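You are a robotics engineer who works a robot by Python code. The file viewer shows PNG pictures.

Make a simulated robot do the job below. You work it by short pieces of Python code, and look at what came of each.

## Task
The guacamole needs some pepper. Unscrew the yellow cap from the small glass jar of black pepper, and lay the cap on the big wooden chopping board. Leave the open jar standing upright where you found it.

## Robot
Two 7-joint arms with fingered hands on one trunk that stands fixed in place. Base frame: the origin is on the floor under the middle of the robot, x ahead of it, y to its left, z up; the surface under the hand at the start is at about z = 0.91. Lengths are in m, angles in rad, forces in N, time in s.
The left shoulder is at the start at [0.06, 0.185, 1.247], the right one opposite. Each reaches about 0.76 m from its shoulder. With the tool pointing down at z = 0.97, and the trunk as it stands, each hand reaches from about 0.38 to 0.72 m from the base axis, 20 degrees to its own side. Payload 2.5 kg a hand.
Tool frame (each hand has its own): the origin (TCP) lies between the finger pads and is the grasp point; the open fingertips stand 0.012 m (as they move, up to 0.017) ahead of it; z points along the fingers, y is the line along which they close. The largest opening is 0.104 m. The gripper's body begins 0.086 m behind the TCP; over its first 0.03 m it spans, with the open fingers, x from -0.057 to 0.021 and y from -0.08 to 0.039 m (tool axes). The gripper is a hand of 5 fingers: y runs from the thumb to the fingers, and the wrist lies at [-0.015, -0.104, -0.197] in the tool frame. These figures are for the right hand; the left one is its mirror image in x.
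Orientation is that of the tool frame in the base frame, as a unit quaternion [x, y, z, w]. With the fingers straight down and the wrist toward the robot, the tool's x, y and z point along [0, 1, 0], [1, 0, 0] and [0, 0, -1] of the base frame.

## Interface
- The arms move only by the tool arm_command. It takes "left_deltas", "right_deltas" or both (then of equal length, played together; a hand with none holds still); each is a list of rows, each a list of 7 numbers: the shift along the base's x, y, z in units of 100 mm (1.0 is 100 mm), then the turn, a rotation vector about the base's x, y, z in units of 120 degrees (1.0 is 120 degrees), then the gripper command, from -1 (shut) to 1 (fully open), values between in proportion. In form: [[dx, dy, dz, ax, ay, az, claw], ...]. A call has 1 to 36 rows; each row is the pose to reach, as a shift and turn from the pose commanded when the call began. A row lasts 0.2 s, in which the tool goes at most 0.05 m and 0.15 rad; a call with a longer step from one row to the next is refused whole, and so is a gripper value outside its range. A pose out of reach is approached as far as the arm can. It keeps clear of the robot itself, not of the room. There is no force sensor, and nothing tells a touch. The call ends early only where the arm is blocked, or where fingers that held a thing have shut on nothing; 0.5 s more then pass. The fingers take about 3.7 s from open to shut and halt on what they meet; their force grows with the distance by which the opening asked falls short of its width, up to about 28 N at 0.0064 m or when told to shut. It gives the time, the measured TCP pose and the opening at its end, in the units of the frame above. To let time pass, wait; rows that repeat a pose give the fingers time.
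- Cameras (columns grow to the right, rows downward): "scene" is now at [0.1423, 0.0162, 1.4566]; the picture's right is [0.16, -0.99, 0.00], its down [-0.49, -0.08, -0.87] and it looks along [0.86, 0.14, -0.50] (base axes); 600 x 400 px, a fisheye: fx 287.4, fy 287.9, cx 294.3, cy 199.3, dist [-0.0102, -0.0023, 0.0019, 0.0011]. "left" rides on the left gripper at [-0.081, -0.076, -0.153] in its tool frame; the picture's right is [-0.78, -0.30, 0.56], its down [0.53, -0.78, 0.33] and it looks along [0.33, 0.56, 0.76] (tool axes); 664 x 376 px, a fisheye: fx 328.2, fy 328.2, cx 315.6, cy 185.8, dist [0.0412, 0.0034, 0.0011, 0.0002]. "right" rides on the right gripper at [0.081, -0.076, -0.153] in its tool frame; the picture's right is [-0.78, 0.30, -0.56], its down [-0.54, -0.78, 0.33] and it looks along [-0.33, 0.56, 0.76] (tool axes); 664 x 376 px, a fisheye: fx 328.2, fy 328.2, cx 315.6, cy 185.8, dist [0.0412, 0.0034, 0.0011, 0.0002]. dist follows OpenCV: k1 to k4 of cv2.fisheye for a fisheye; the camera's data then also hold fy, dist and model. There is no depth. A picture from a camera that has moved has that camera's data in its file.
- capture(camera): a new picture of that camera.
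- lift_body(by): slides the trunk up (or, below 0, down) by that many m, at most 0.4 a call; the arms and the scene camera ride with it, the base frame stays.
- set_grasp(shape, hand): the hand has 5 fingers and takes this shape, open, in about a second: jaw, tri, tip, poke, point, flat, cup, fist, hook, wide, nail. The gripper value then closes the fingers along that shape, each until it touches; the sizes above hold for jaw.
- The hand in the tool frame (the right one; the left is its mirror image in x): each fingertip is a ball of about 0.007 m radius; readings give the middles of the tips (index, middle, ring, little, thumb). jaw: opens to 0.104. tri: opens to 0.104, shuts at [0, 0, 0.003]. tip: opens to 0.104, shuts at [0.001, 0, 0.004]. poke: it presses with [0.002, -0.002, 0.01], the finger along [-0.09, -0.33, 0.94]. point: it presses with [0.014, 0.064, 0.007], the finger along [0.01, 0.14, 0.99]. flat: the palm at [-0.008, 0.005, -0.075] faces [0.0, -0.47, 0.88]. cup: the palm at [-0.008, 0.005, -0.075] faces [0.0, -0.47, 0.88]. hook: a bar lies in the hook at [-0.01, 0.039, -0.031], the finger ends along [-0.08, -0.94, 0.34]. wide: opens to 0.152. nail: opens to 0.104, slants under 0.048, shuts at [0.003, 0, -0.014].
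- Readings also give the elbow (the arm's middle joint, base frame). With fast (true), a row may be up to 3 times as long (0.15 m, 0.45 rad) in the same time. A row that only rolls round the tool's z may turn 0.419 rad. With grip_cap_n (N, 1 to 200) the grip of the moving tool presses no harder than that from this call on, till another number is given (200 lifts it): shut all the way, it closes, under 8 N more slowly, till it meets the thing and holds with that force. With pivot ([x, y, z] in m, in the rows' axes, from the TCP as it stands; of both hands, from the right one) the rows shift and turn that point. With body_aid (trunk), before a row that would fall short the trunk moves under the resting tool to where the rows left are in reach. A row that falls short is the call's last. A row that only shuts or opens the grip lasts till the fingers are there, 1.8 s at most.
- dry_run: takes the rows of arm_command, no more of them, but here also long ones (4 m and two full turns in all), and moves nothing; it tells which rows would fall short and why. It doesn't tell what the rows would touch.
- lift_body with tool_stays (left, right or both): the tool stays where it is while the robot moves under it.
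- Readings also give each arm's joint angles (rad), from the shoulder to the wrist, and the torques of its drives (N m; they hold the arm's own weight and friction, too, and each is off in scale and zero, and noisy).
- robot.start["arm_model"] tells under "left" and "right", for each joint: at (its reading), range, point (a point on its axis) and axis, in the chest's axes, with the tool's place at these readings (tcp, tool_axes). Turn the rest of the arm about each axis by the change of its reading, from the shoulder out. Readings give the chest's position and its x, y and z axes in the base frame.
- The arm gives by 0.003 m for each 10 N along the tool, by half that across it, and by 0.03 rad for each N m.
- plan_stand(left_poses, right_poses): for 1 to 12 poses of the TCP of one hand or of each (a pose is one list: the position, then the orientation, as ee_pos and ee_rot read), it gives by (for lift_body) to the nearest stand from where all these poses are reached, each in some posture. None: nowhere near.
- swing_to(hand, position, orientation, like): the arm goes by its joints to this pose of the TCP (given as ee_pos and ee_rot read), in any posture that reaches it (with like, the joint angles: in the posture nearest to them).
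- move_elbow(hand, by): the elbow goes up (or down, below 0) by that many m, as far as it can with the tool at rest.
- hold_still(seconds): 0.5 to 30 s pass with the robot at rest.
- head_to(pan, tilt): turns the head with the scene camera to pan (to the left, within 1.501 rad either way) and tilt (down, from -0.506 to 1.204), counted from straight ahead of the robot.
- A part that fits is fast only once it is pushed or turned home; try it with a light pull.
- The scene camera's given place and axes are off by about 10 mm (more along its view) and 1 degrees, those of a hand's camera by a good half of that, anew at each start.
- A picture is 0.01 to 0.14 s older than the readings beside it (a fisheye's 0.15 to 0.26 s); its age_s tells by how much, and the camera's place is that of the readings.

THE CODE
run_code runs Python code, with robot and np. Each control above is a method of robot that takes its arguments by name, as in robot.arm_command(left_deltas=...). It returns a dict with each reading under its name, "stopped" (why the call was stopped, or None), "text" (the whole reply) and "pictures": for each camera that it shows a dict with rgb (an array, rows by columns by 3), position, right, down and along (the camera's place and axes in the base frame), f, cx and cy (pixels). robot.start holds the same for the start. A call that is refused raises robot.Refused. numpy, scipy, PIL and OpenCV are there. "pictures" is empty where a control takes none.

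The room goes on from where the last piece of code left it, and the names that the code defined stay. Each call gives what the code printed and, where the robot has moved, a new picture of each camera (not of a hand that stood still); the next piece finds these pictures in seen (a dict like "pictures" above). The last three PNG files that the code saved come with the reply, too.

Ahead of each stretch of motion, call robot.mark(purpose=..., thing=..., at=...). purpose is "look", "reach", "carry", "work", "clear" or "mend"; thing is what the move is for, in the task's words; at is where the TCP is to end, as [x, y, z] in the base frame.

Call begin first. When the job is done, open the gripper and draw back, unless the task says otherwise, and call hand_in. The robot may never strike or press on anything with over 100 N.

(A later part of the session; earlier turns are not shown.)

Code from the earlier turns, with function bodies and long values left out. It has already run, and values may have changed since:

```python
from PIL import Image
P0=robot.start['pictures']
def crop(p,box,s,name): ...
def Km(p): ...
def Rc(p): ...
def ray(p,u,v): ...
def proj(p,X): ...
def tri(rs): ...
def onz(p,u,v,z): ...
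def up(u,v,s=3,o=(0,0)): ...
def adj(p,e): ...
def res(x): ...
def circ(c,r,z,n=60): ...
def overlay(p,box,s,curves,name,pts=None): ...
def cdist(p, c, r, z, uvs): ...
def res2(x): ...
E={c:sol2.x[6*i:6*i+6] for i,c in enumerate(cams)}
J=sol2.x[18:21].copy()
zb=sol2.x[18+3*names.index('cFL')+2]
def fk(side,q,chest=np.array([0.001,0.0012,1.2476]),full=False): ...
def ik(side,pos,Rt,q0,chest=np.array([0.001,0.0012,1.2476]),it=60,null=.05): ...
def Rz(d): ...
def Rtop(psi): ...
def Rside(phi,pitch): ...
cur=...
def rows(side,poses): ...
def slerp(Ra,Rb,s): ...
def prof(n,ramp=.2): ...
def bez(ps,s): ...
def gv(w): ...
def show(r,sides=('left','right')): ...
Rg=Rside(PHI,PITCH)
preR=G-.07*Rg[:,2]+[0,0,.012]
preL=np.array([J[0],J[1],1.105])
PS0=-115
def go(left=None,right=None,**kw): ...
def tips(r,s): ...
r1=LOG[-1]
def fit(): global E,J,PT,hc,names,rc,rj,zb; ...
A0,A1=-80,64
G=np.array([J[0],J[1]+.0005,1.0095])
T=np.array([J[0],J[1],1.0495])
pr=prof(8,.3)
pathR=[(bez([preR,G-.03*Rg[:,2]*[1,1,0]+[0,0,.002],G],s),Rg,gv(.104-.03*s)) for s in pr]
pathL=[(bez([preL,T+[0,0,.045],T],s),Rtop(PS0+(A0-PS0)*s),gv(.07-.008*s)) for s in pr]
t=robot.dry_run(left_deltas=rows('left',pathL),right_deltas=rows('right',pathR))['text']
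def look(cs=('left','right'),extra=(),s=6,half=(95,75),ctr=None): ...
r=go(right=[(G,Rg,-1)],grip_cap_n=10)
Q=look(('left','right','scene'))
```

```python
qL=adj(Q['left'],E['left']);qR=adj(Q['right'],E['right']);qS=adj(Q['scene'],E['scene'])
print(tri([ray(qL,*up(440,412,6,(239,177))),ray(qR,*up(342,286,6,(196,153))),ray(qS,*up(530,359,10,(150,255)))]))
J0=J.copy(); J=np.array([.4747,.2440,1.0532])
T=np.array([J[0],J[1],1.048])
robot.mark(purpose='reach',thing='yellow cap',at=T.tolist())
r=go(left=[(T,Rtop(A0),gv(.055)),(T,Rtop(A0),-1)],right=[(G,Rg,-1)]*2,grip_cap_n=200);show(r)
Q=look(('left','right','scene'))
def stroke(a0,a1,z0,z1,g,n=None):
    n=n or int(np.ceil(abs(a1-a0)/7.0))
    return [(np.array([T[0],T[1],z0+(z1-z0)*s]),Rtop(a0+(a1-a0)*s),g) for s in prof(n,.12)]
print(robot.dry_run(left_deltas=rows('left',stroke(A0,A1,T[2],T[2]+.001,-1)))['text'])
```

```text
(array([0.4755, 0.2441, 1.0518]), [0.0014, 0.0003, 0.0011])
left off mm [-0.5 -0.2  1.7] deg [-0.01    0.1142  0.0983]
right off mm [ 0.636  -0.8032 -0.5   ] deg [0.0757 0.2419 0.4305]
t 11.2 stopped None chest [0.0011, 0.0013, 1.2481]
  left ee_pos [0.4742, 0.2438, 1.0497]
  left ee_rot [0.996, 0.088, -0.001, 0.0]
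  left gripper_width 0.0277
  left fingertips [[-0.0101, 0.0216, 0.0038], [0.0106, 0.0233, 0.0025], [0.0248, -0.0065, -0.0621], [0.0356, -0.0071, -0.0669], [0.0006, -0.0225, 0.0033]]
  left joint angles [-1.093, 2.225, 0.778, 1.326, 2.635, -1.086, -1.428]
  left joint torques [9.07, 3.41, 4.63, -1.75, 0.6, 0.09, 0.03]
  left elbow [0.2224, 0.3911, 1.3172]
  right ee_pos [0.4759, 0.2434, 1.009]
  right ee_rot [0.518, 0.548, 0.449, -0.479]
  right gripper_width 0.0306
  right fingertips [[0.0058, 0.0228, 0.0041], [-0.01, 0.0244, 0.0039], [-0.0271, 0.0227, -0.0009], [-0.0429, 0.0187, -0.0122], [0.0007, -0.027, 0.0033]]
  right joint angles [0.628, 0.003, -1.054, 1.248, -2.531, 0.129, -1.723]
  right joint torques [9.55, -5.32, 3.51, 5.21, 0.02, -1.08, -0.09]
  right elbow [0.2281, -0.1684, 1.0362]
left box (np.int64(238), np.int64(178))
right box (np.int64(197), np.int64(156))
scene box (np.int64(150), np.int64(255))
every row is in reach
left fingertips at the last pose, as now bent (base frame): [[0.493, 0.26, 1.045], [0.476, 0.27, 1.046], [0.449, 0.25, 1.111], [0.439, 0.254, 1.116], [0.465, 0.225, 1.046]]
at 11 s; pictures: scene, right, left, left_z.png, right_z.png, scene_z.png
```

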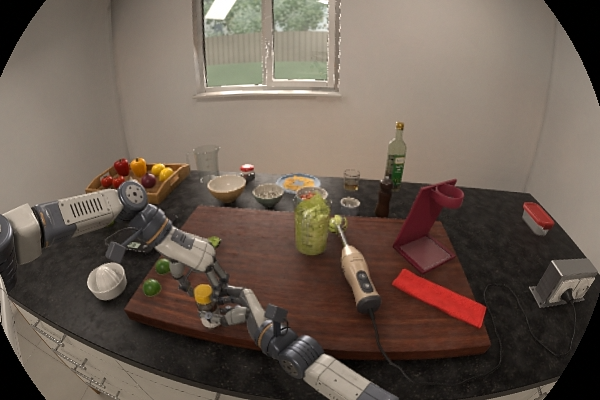

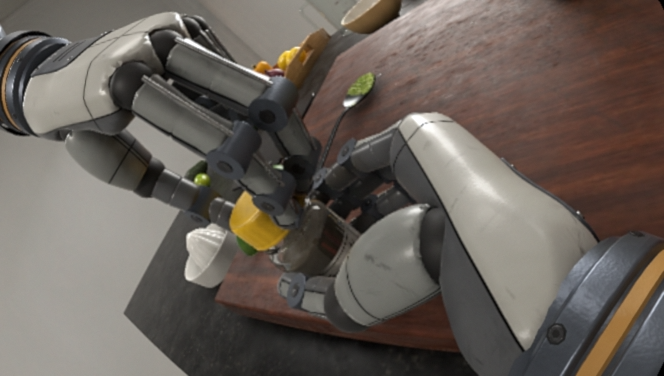

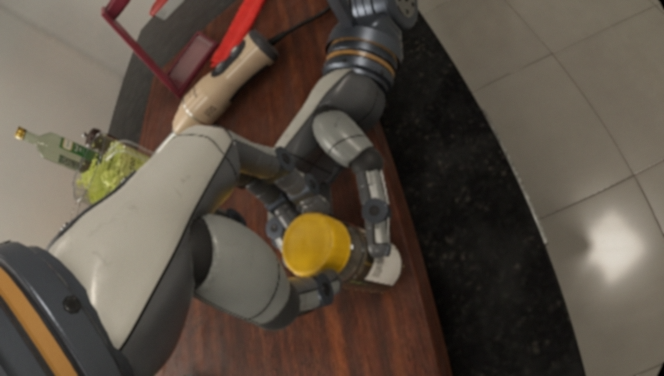

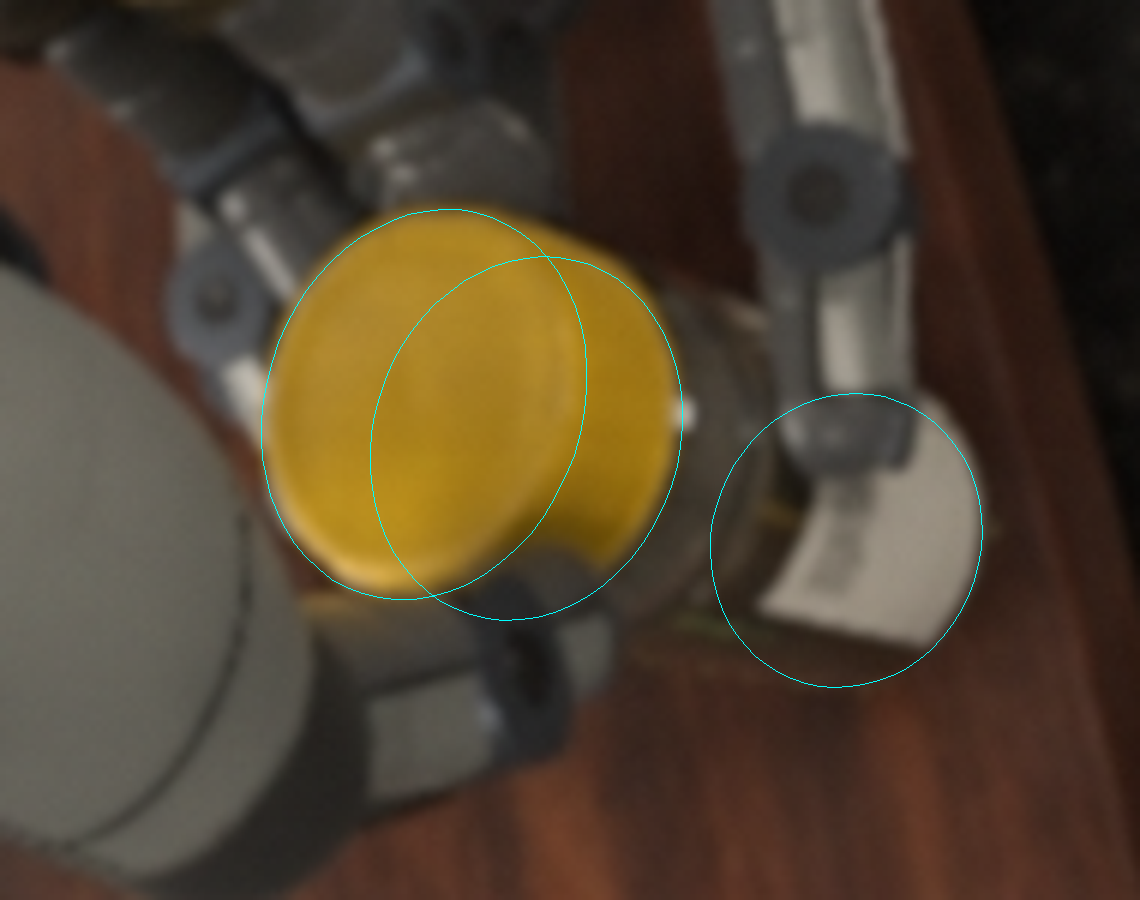

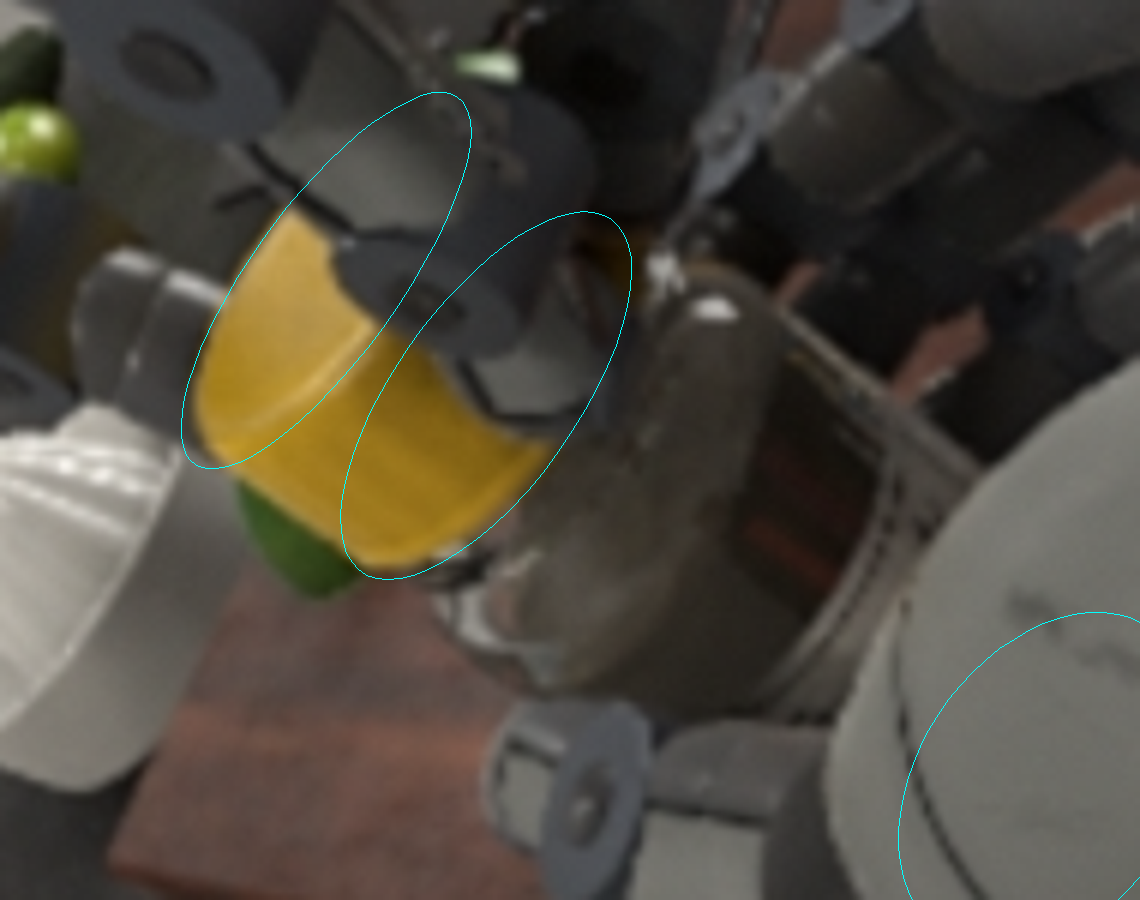

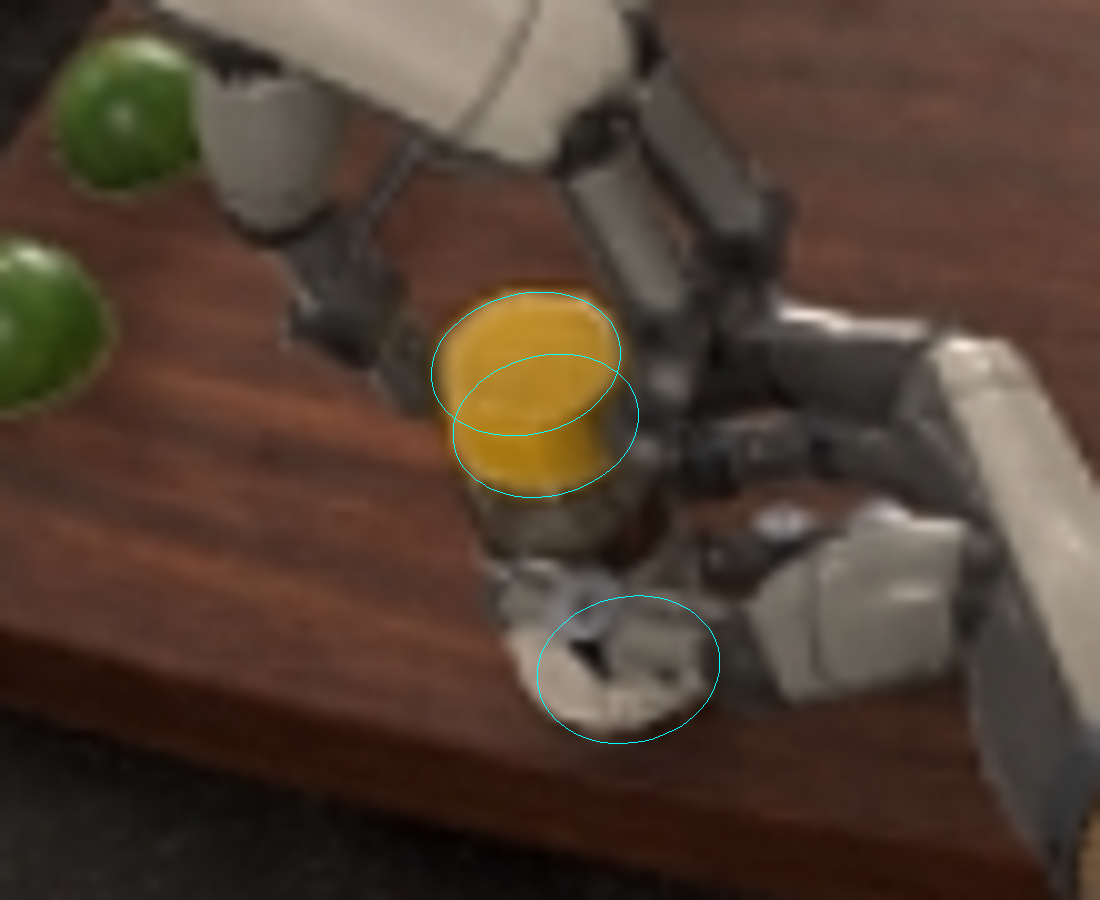

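```python
Q3=Q
robot.mark(purpose='work',thing='yellow cap',at=T.tolist())
r=go(left=stroke(A0,A0+30,T[2],T[2],-1,n=6));show(r)
Q=look(('left','right','scene'))
```

```text
left off mm [-0.5  0.9  2.1] deg [-0.1761 -0.186  -0.7386]
t 12.9 stopped None chest [0.0011, 0.0013, 1.2481]
  left ee_pos [0.4742, 0.2449, 1.0501]
  left ee_rot [0.942, 0.336, 0.001, 0.002]
  left gripper_width 0.0254
  left fingertips [[-0.0101, 0.0206, 0.0047], [0.0091, 0.0234, 0.0045], [0.0255, -0.0051, -0.0655], [0.0373, -0.0057, -0.0705], [0.0011, -0.0227, 0.0032]]
  left joint angles [-0.834, 2.138, 0.532, 1.651, 2.44, -0.66, -0.829]
  left joint torques [8.3, 4.09, 4.08, -2.33, -0.01, 0.7, 0.15]
  left elbow [0.1845, 0.4077, 1.3364]
  right ee_pos [0.4742, 0.2439, 1.0099]
  right ee_rot [0.517, 0.55, 0.447, -0.48]
  right gripper_width 0.0298
  right fingertips [[0.0067, 0.0251, 0.0049], [-0.0108, 0.0246, 0.0039], [-0.0268, 0.0245, 0.0001], [-0.0429, 0.0187, -0.0122], [0.0009, -0.0256, 0.0025]]
  right joint angles [0.646, 0.009, -1.075, 1.244, -2.513, 0.122, -1.717]
  right joint torques [9.22, -4.93, 4.22, 5.37, -0.08, -1.09, -0.03]
  right elbow [0.2301, -0.1693, 1.0394]
left box (np.int64(240), np.int64(178))
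right box (np.int64(199), np.int64(157))
scene box (np.int64(150), np.int64(255))
at 13 s; pictures: scene, left, left_z.png, right_z.png, scene_z.png
```

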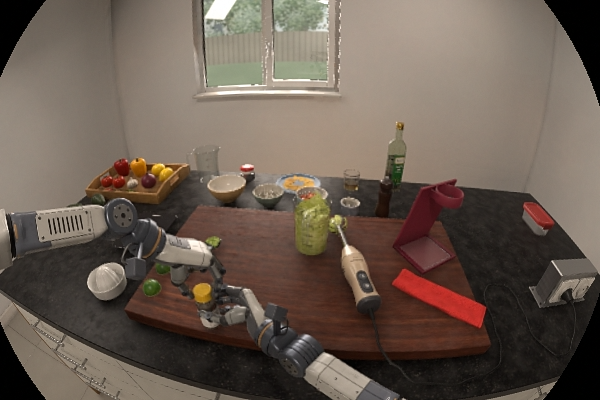

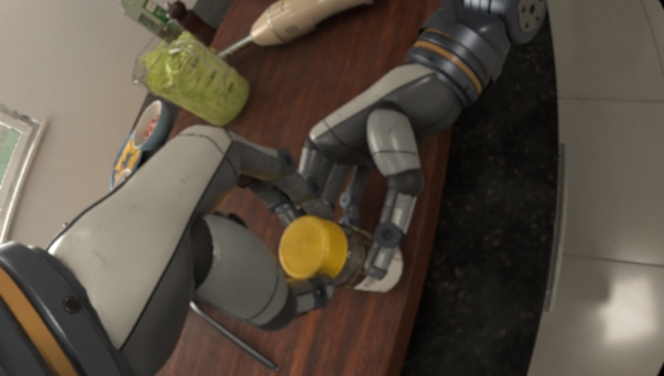

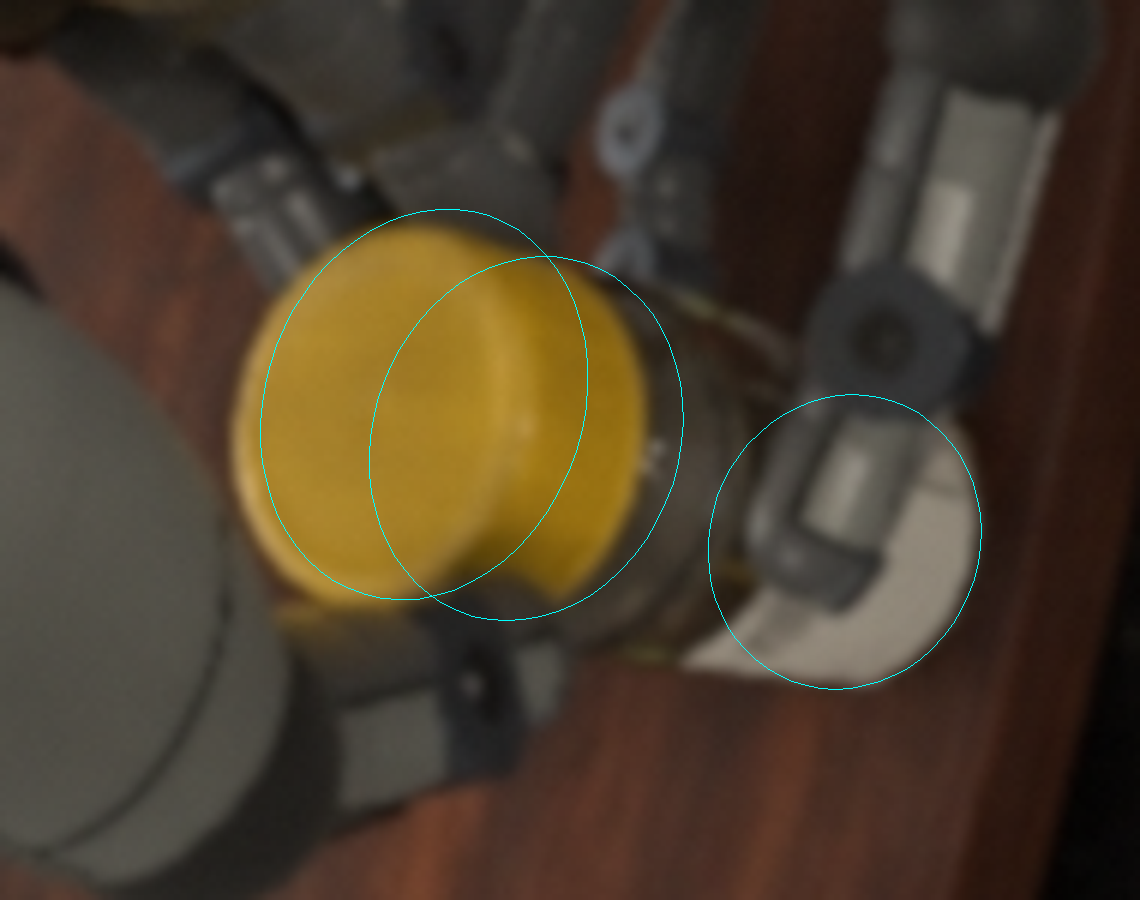

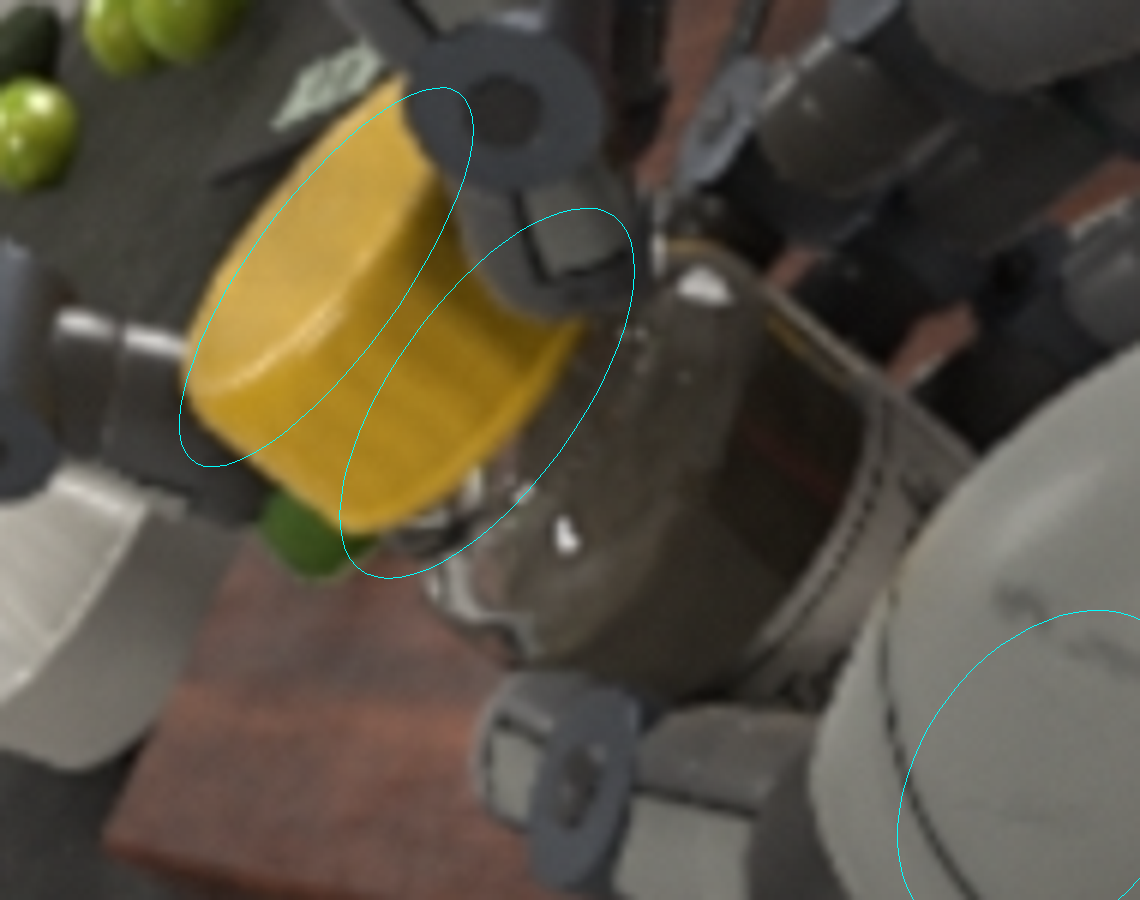

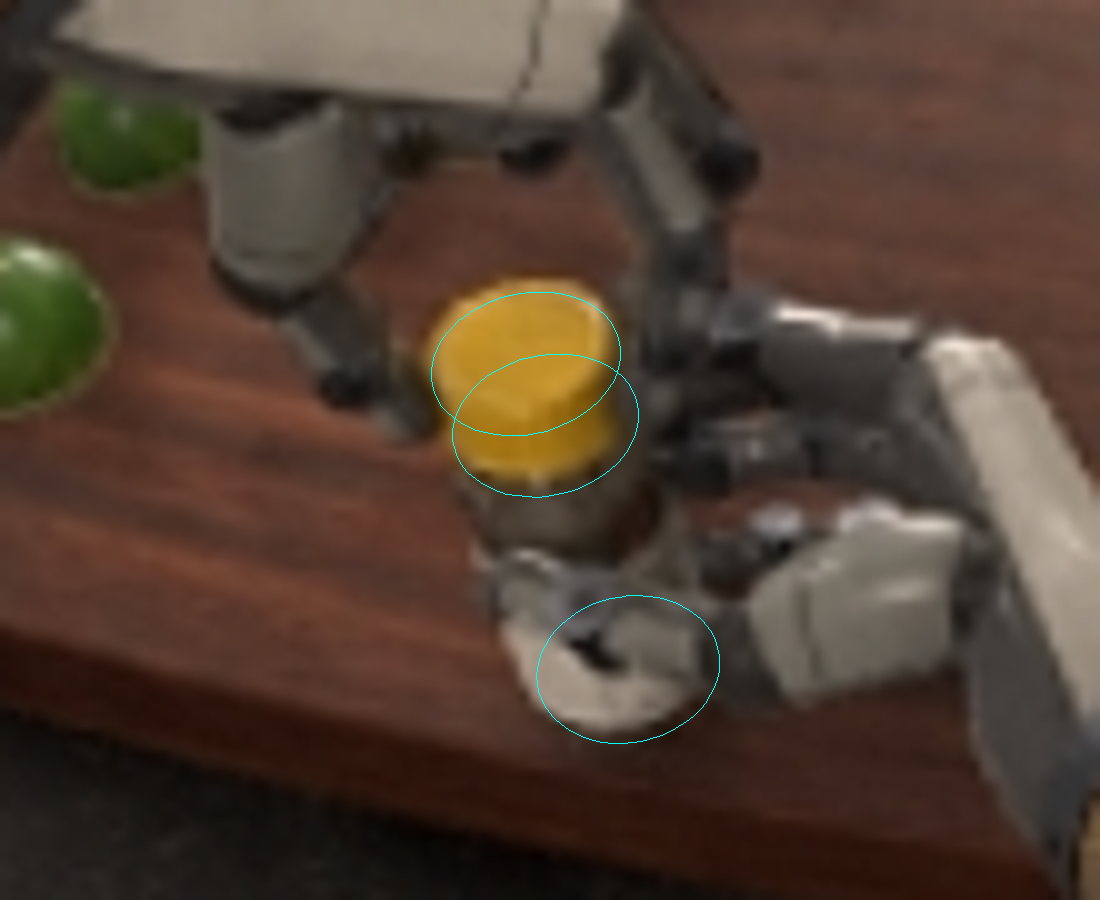

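```python
Q4=Q
def side(ps,box,s,name,gamma=.7):
    ims=[np.array(Image.fromarray((255*(p['rgb']/255.)**gamma).astype(np.uint8)).crop(box).resize(((box[2]-box[0])*s,(box[3]-box[1])*s),Image.BICUBIC)) for p in ps]
    Image.fromarray(np.hstack(ims)).save(name)
side([Q3['right'],Q4['right']],(210,160,370,310),6,'a.png')
side([Q3['left'],Q4['left']],(260,190,420,320),6,'b.png')
side([P0['scene'],Q3['scene'],Q4['scene']],(180,270,235,335),11,'c.png')
def oncyl(p,u,v,c=J,r=.0208):
    o,d=ray(p,u,v);a=d[:2]@d[:2];b=2*(o[:2]-c[:2])@d[:2];cc=(o[:2]-c[:2])@(o[:2]-c[:2])-r*r
    t=(-b-np.sqrt(max(0,b*b-4*a*cc)))/2/a;X=o+t*d;return np.degrees(np.arctan2(X[1]-c[1],X[0]-c[0])),X[2]
print(oncyl(adj(Q3['left'],E['left']),*up(757,607,6,(238,178))),oncyl(adj(Q4['left'],E['left']),*up(682,665,6,(240,178))))
```

```text
(np.float64(118.2033051871014), np.float64(1.006729116999814)) (np.float64(106.42353913745364), np.float64(0.9982504204632494))
at 13 s; pictures: a.png, b.png, c.png
```

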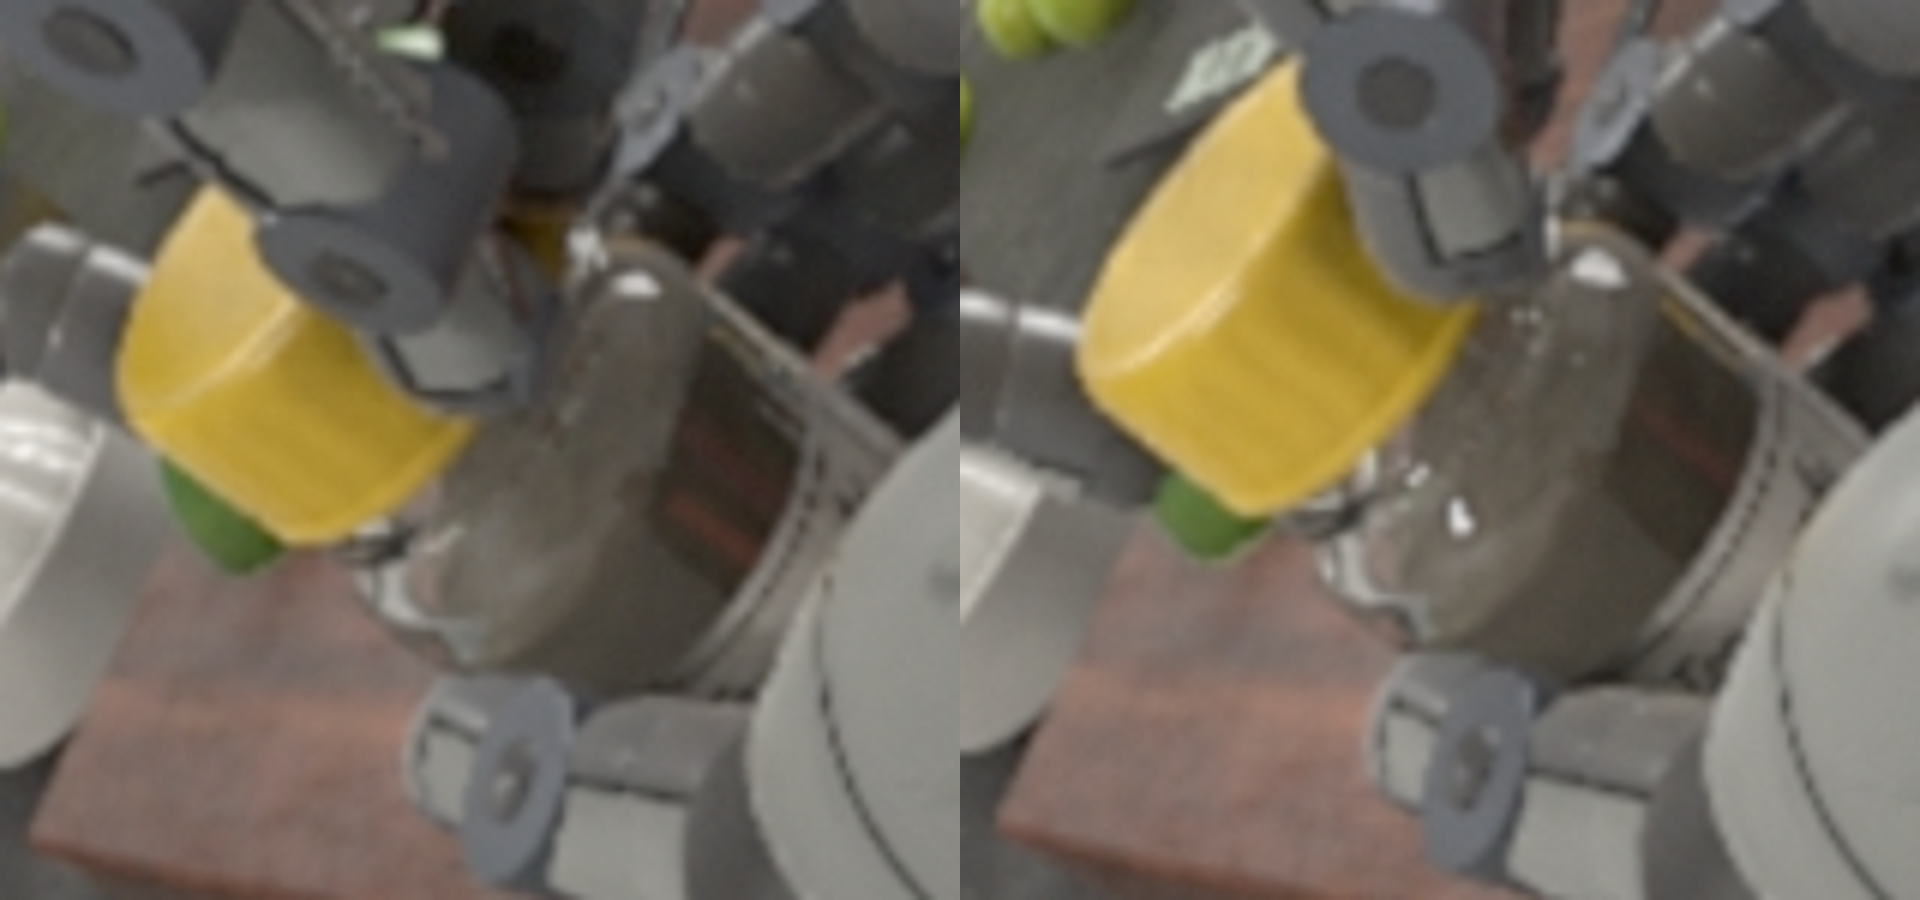

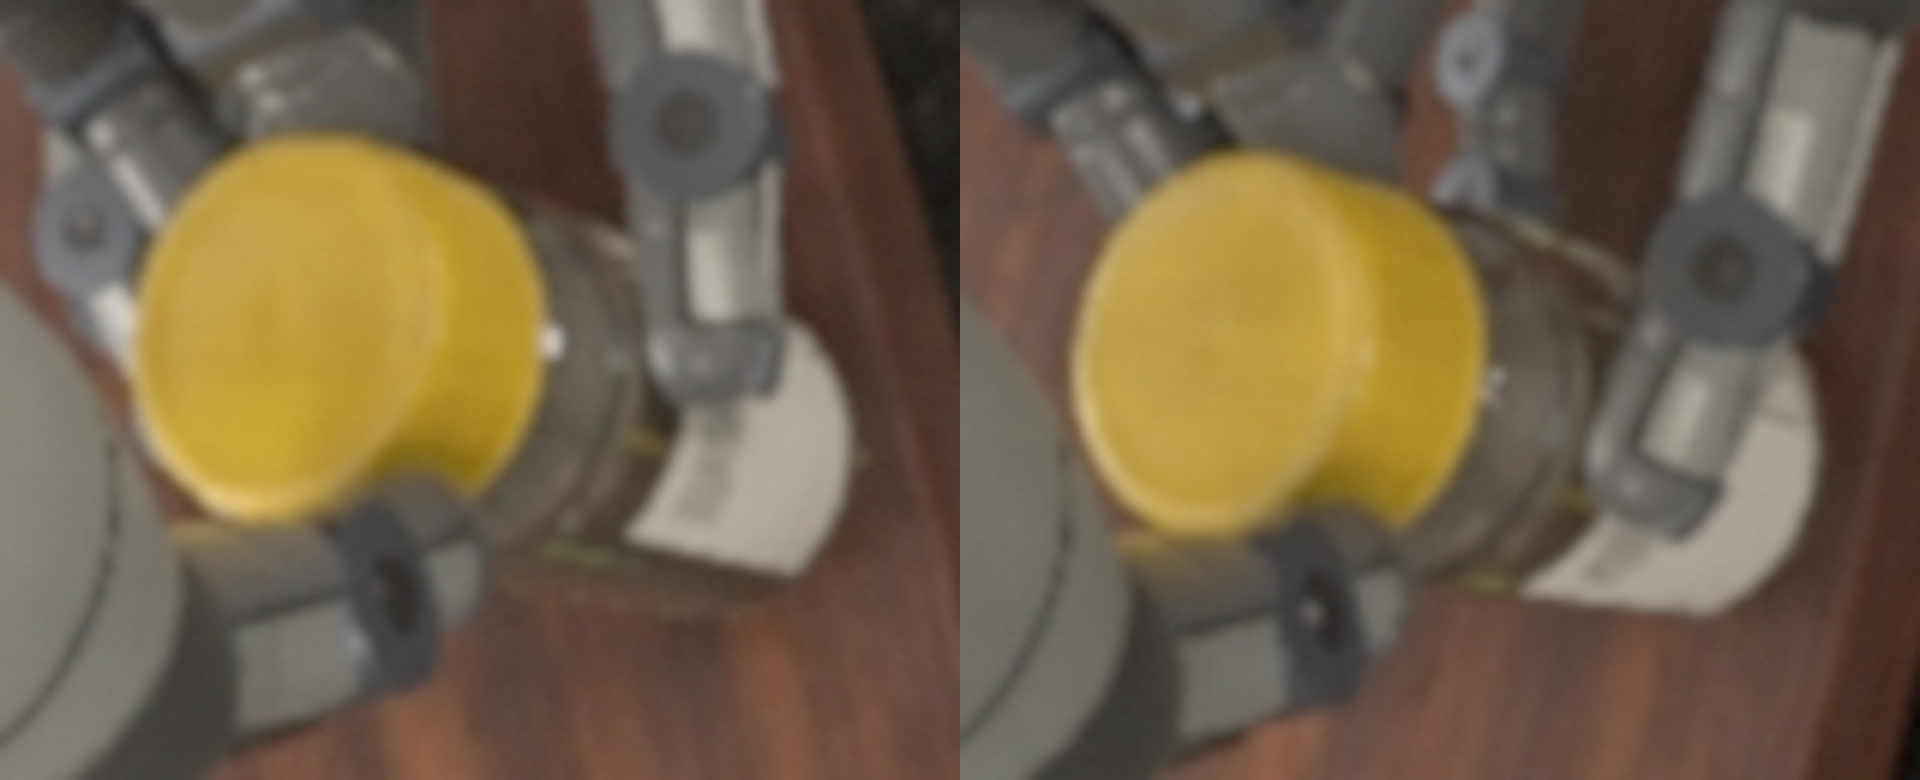

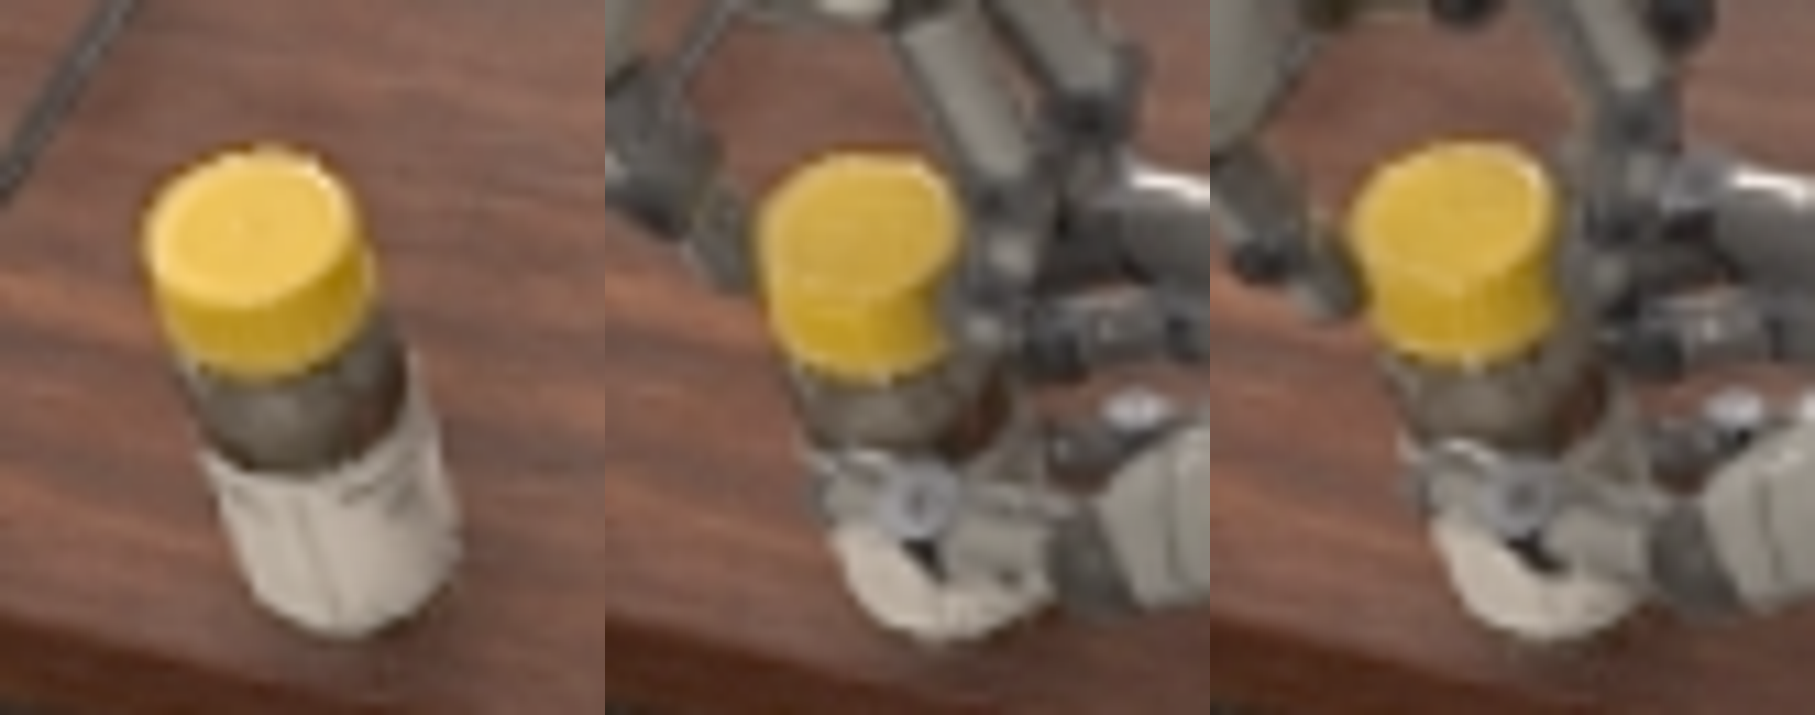

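```python
pa=stroke(A0+30,A1,T[2],T[2]+.0012,-1,n=18)
t=robot.dry_run(left_deltas=rows('left',pa))['text'];print(t)
if t.startswith('every row'):
    robot.mark(purpose='work',thing='yellow cap',at=pa[-1][0].tolist())
    r=go(left=pa);show(r)
    Q=look(('left','right','scene'))
```

```text
every row is in reach
left fingertips at the last pose, as now bent (base frame): [[0.493, 0.259, 1.046], [0.477, 0.27, 1.046], [0.45, 0.251, 1.115], [0.439, 0.257, 1.12], [0.464, 0.225, 1.047]]
left off mm [-0.7  0.7 -0. ] deg [ 0.0601 -0.249   0.234 ]
t 17.1 stopped None chest [0.0008, 0.0011, 1.2479]
  left ee_pos [0.474, 0.2447, 1.0492]
  left ee_rot [0.223, 0.975, 0.001, 0.002]
  left gripper_width 0.0255
  left fingertips [[-0.0094, 0.0207, 0.0035], [0.0088, 0.0216, 0.0034], [0.0255, -0.0051, -0.0655], [0.0373, -0.0057, -0.0705], [0.001, -0.0236, 0.0038]]
  left joint angles [-0.988, 2.52, 0.782, 1.822, 1.391, -1.435, 2.218]
  left joint torques [8.51, 0.77, 2.21, -1.58, -0.62, -1.24, 0.0]
  left elbow [0.256, 0.3319, 1.3623]
  right ee_pos [0.4742, 0.2443, 1.0104]
  right ee_rot [0.518, 0.549, 0.451, -0.477]
  right gripper_width 0.0307
  right fingertips [[0.0045, 0.0228, 0.0044], [-0.0106, 0.024, 0.0042], [-0.027, 0.0233, 0.0002], [-0.0429, 0.0187, -0.0122], [-0.0002, -0.0272, 0.0029]]
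  right joint angles [0.627, -0.002, -1.052, 1.248, -2.536, 0.131, -1.726]
  right joint torques [8.6, -2.54, 3.92, 4.28, -0.01, -0.77, -0.06]
  right elbow [0.2264, -0.1659, 1.0345]
left box (np.int64(242), np.int64(180))
right box (np.int64(199), np.int64(155))
scene box (np.int64(150), np.int64(255))
at 17 s; pictures: scene, left, left_z.png, right_z.png, scene_z.png
```

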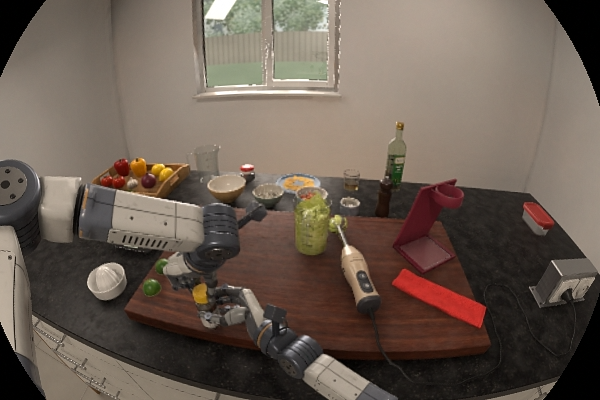

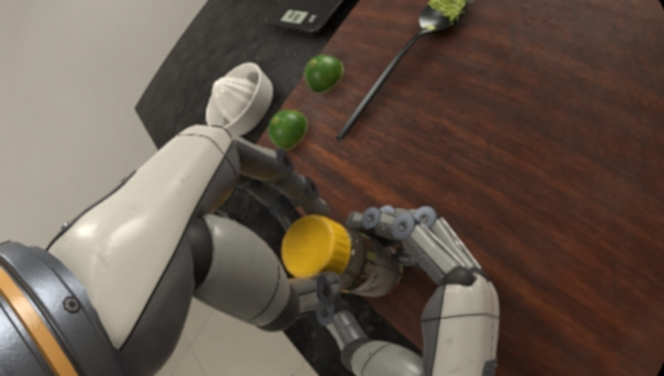

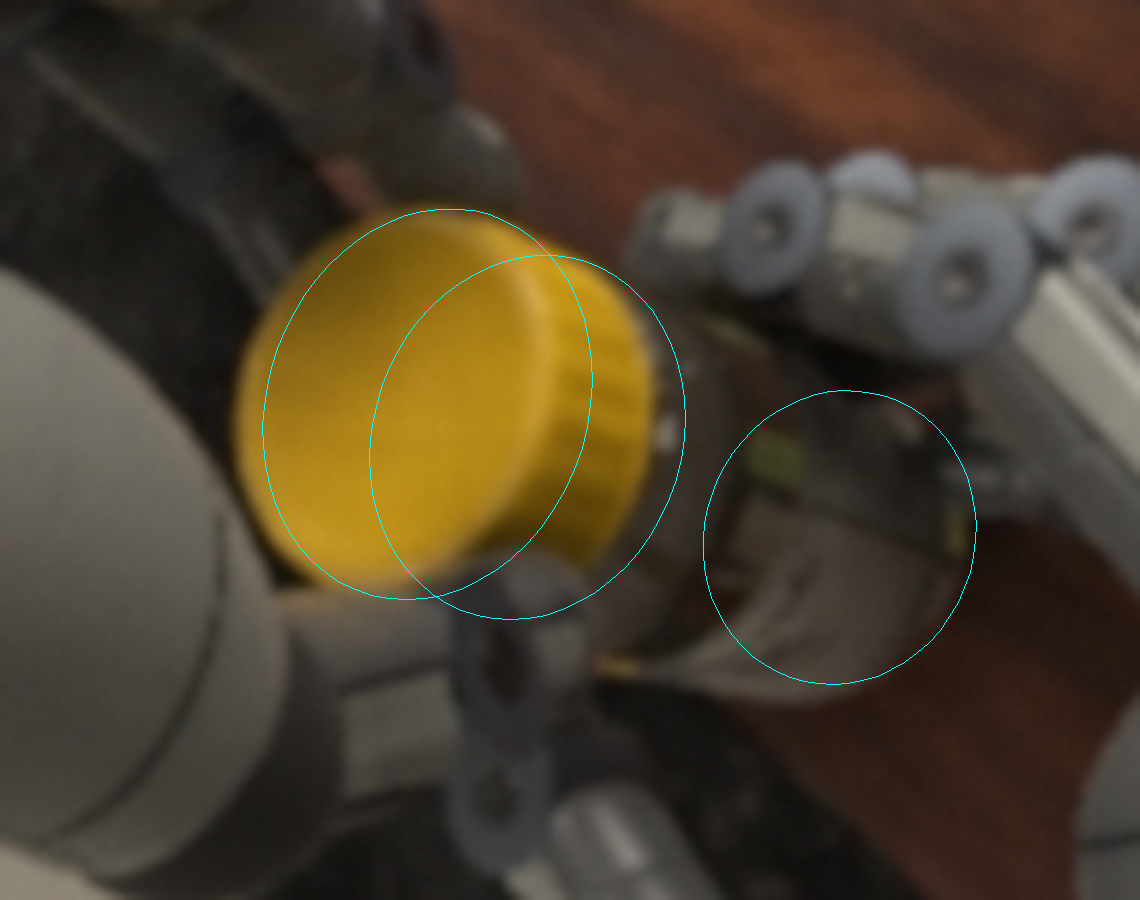

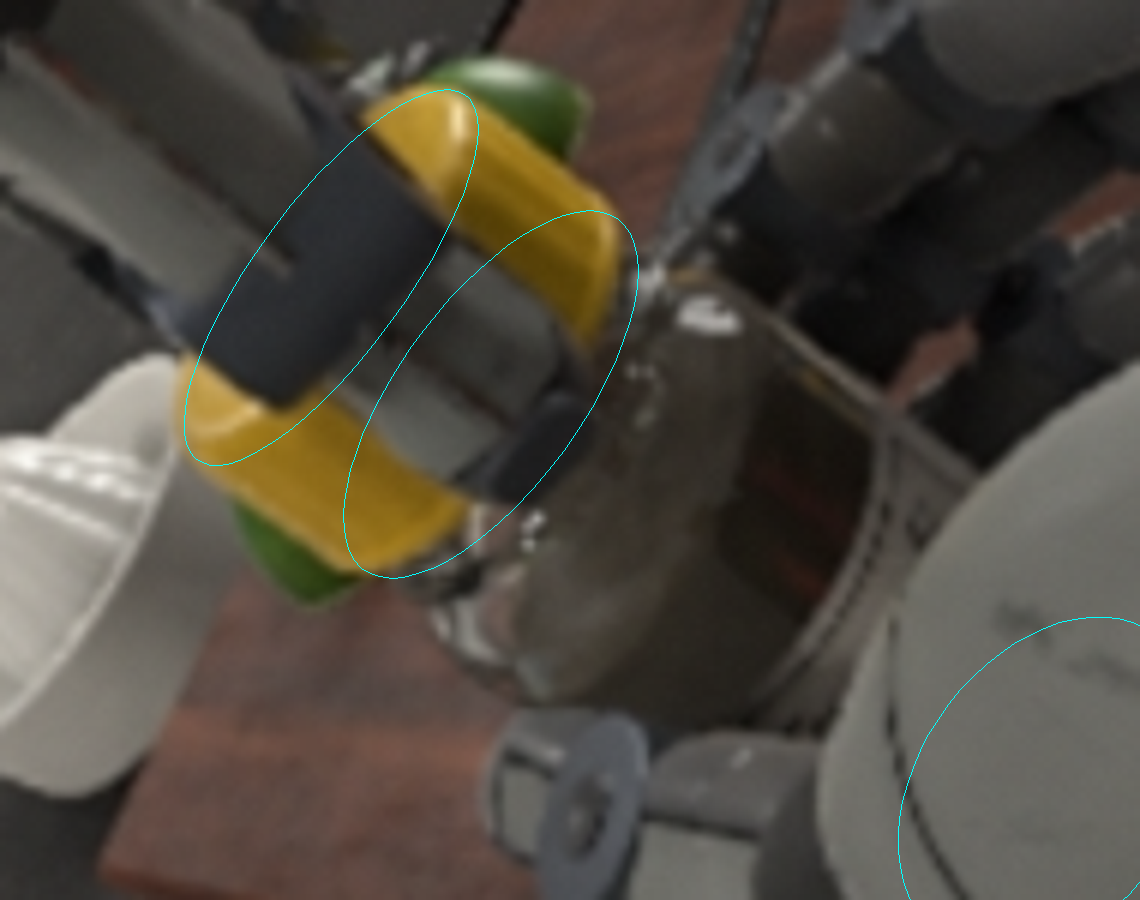

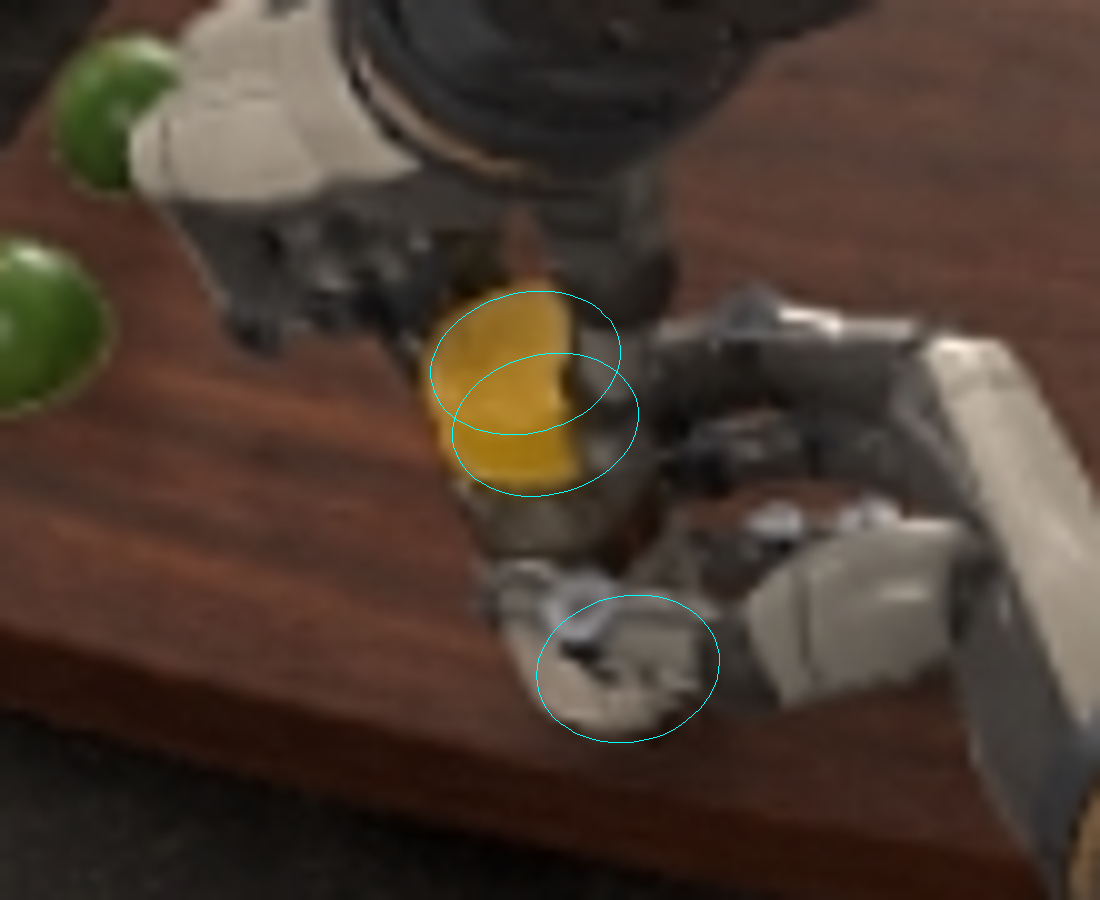

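```python
Q5=Q
z1=cur['left'][0][2]; gO=gv(.056)
pa=[(cur['left'][0],Rtop(A1),gO)]+stroke(A1,A0,z1,z1,gO,n=15)
t=robot.dry_run(left_deltas=rows('left',pa))['text'];print(t)
if t.startswith('every row'):
    robot.mark(purpose='reach',thing='yellow cap',at=pa[-1][0].tolist())
    r=go(left=pa);show(r)
    Q=look(('left','right','scene'))
```

```text
every row is in reach
left fingertips at the last pose, as now bent (base frame): [[0.469, 0.223, 1.046], [0.487, 0.225, 1.046], [0.498, 0.254, 1.115], [0.51, 0.256, 1.12], [0.472, 0.269, 1.047]]
left off mm [-0.7  0.9 -0.1] deg [-0.3325 -0.1441  0.2125]
t 21.6 stopped None chest [0.001, 0.0012, 1.2474]
  left ee_pos [0.474, 0.2449, 1.0491]
  left ee_rot [0.996, 0.089, 0.001, 0.003]
  left gripper_width 0.0577
  left fingertips [[-0.0093, 0.0346, 0.0047], [0.0091, 0.0357, 0.0038], [0.0251, -0.0068, -0.0546], [0.0367, -0.008, -0.062], [0.0001, -0.0363, 0.0026]]
  left joint angles [-1.157, 2.192, 0.901, 1.319, 2.552, -1.117, -1.381]
  left joint torques [8.59, 2.85, 4.75, -1.25, 0.6, 0.09, 0.01]
  left elbow [0.2215, 0.3958, 1.3029]
  right ee_pos [0.4767, 0.2427, 1.0115]
  right ee_rot [0.519, 0.548, 0.451, -0.477]
  right gripper_width 0.0306
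  right fingertips [[0.007, 0.0229, 0.0045], [-0.0106, 0.024, 0.0042], [-0.0285, 0.0226, 0.001], [-0.0429, 0.0187, -0.0122], [-0.0002, -0.0272, 0.0029]]
  right joint angles [0.627, 0.002, -1.047, 1.253, -2.538, 0.134, -1.726]
  right joint torques [9.82, -5.01, 3.4, 5.25, 0.09, -1.08, -0.11]
  right elbow [0.2263, -0.1667, 1.032]
left box (np.int64(240), np.int64(178))
right box (np.int64(196), np.int64(157))
scene box (np.int64(150), np.int64(255))
at 22 s; pictures: scene, left, left_z.png, right_z.png, scene_z.png
```

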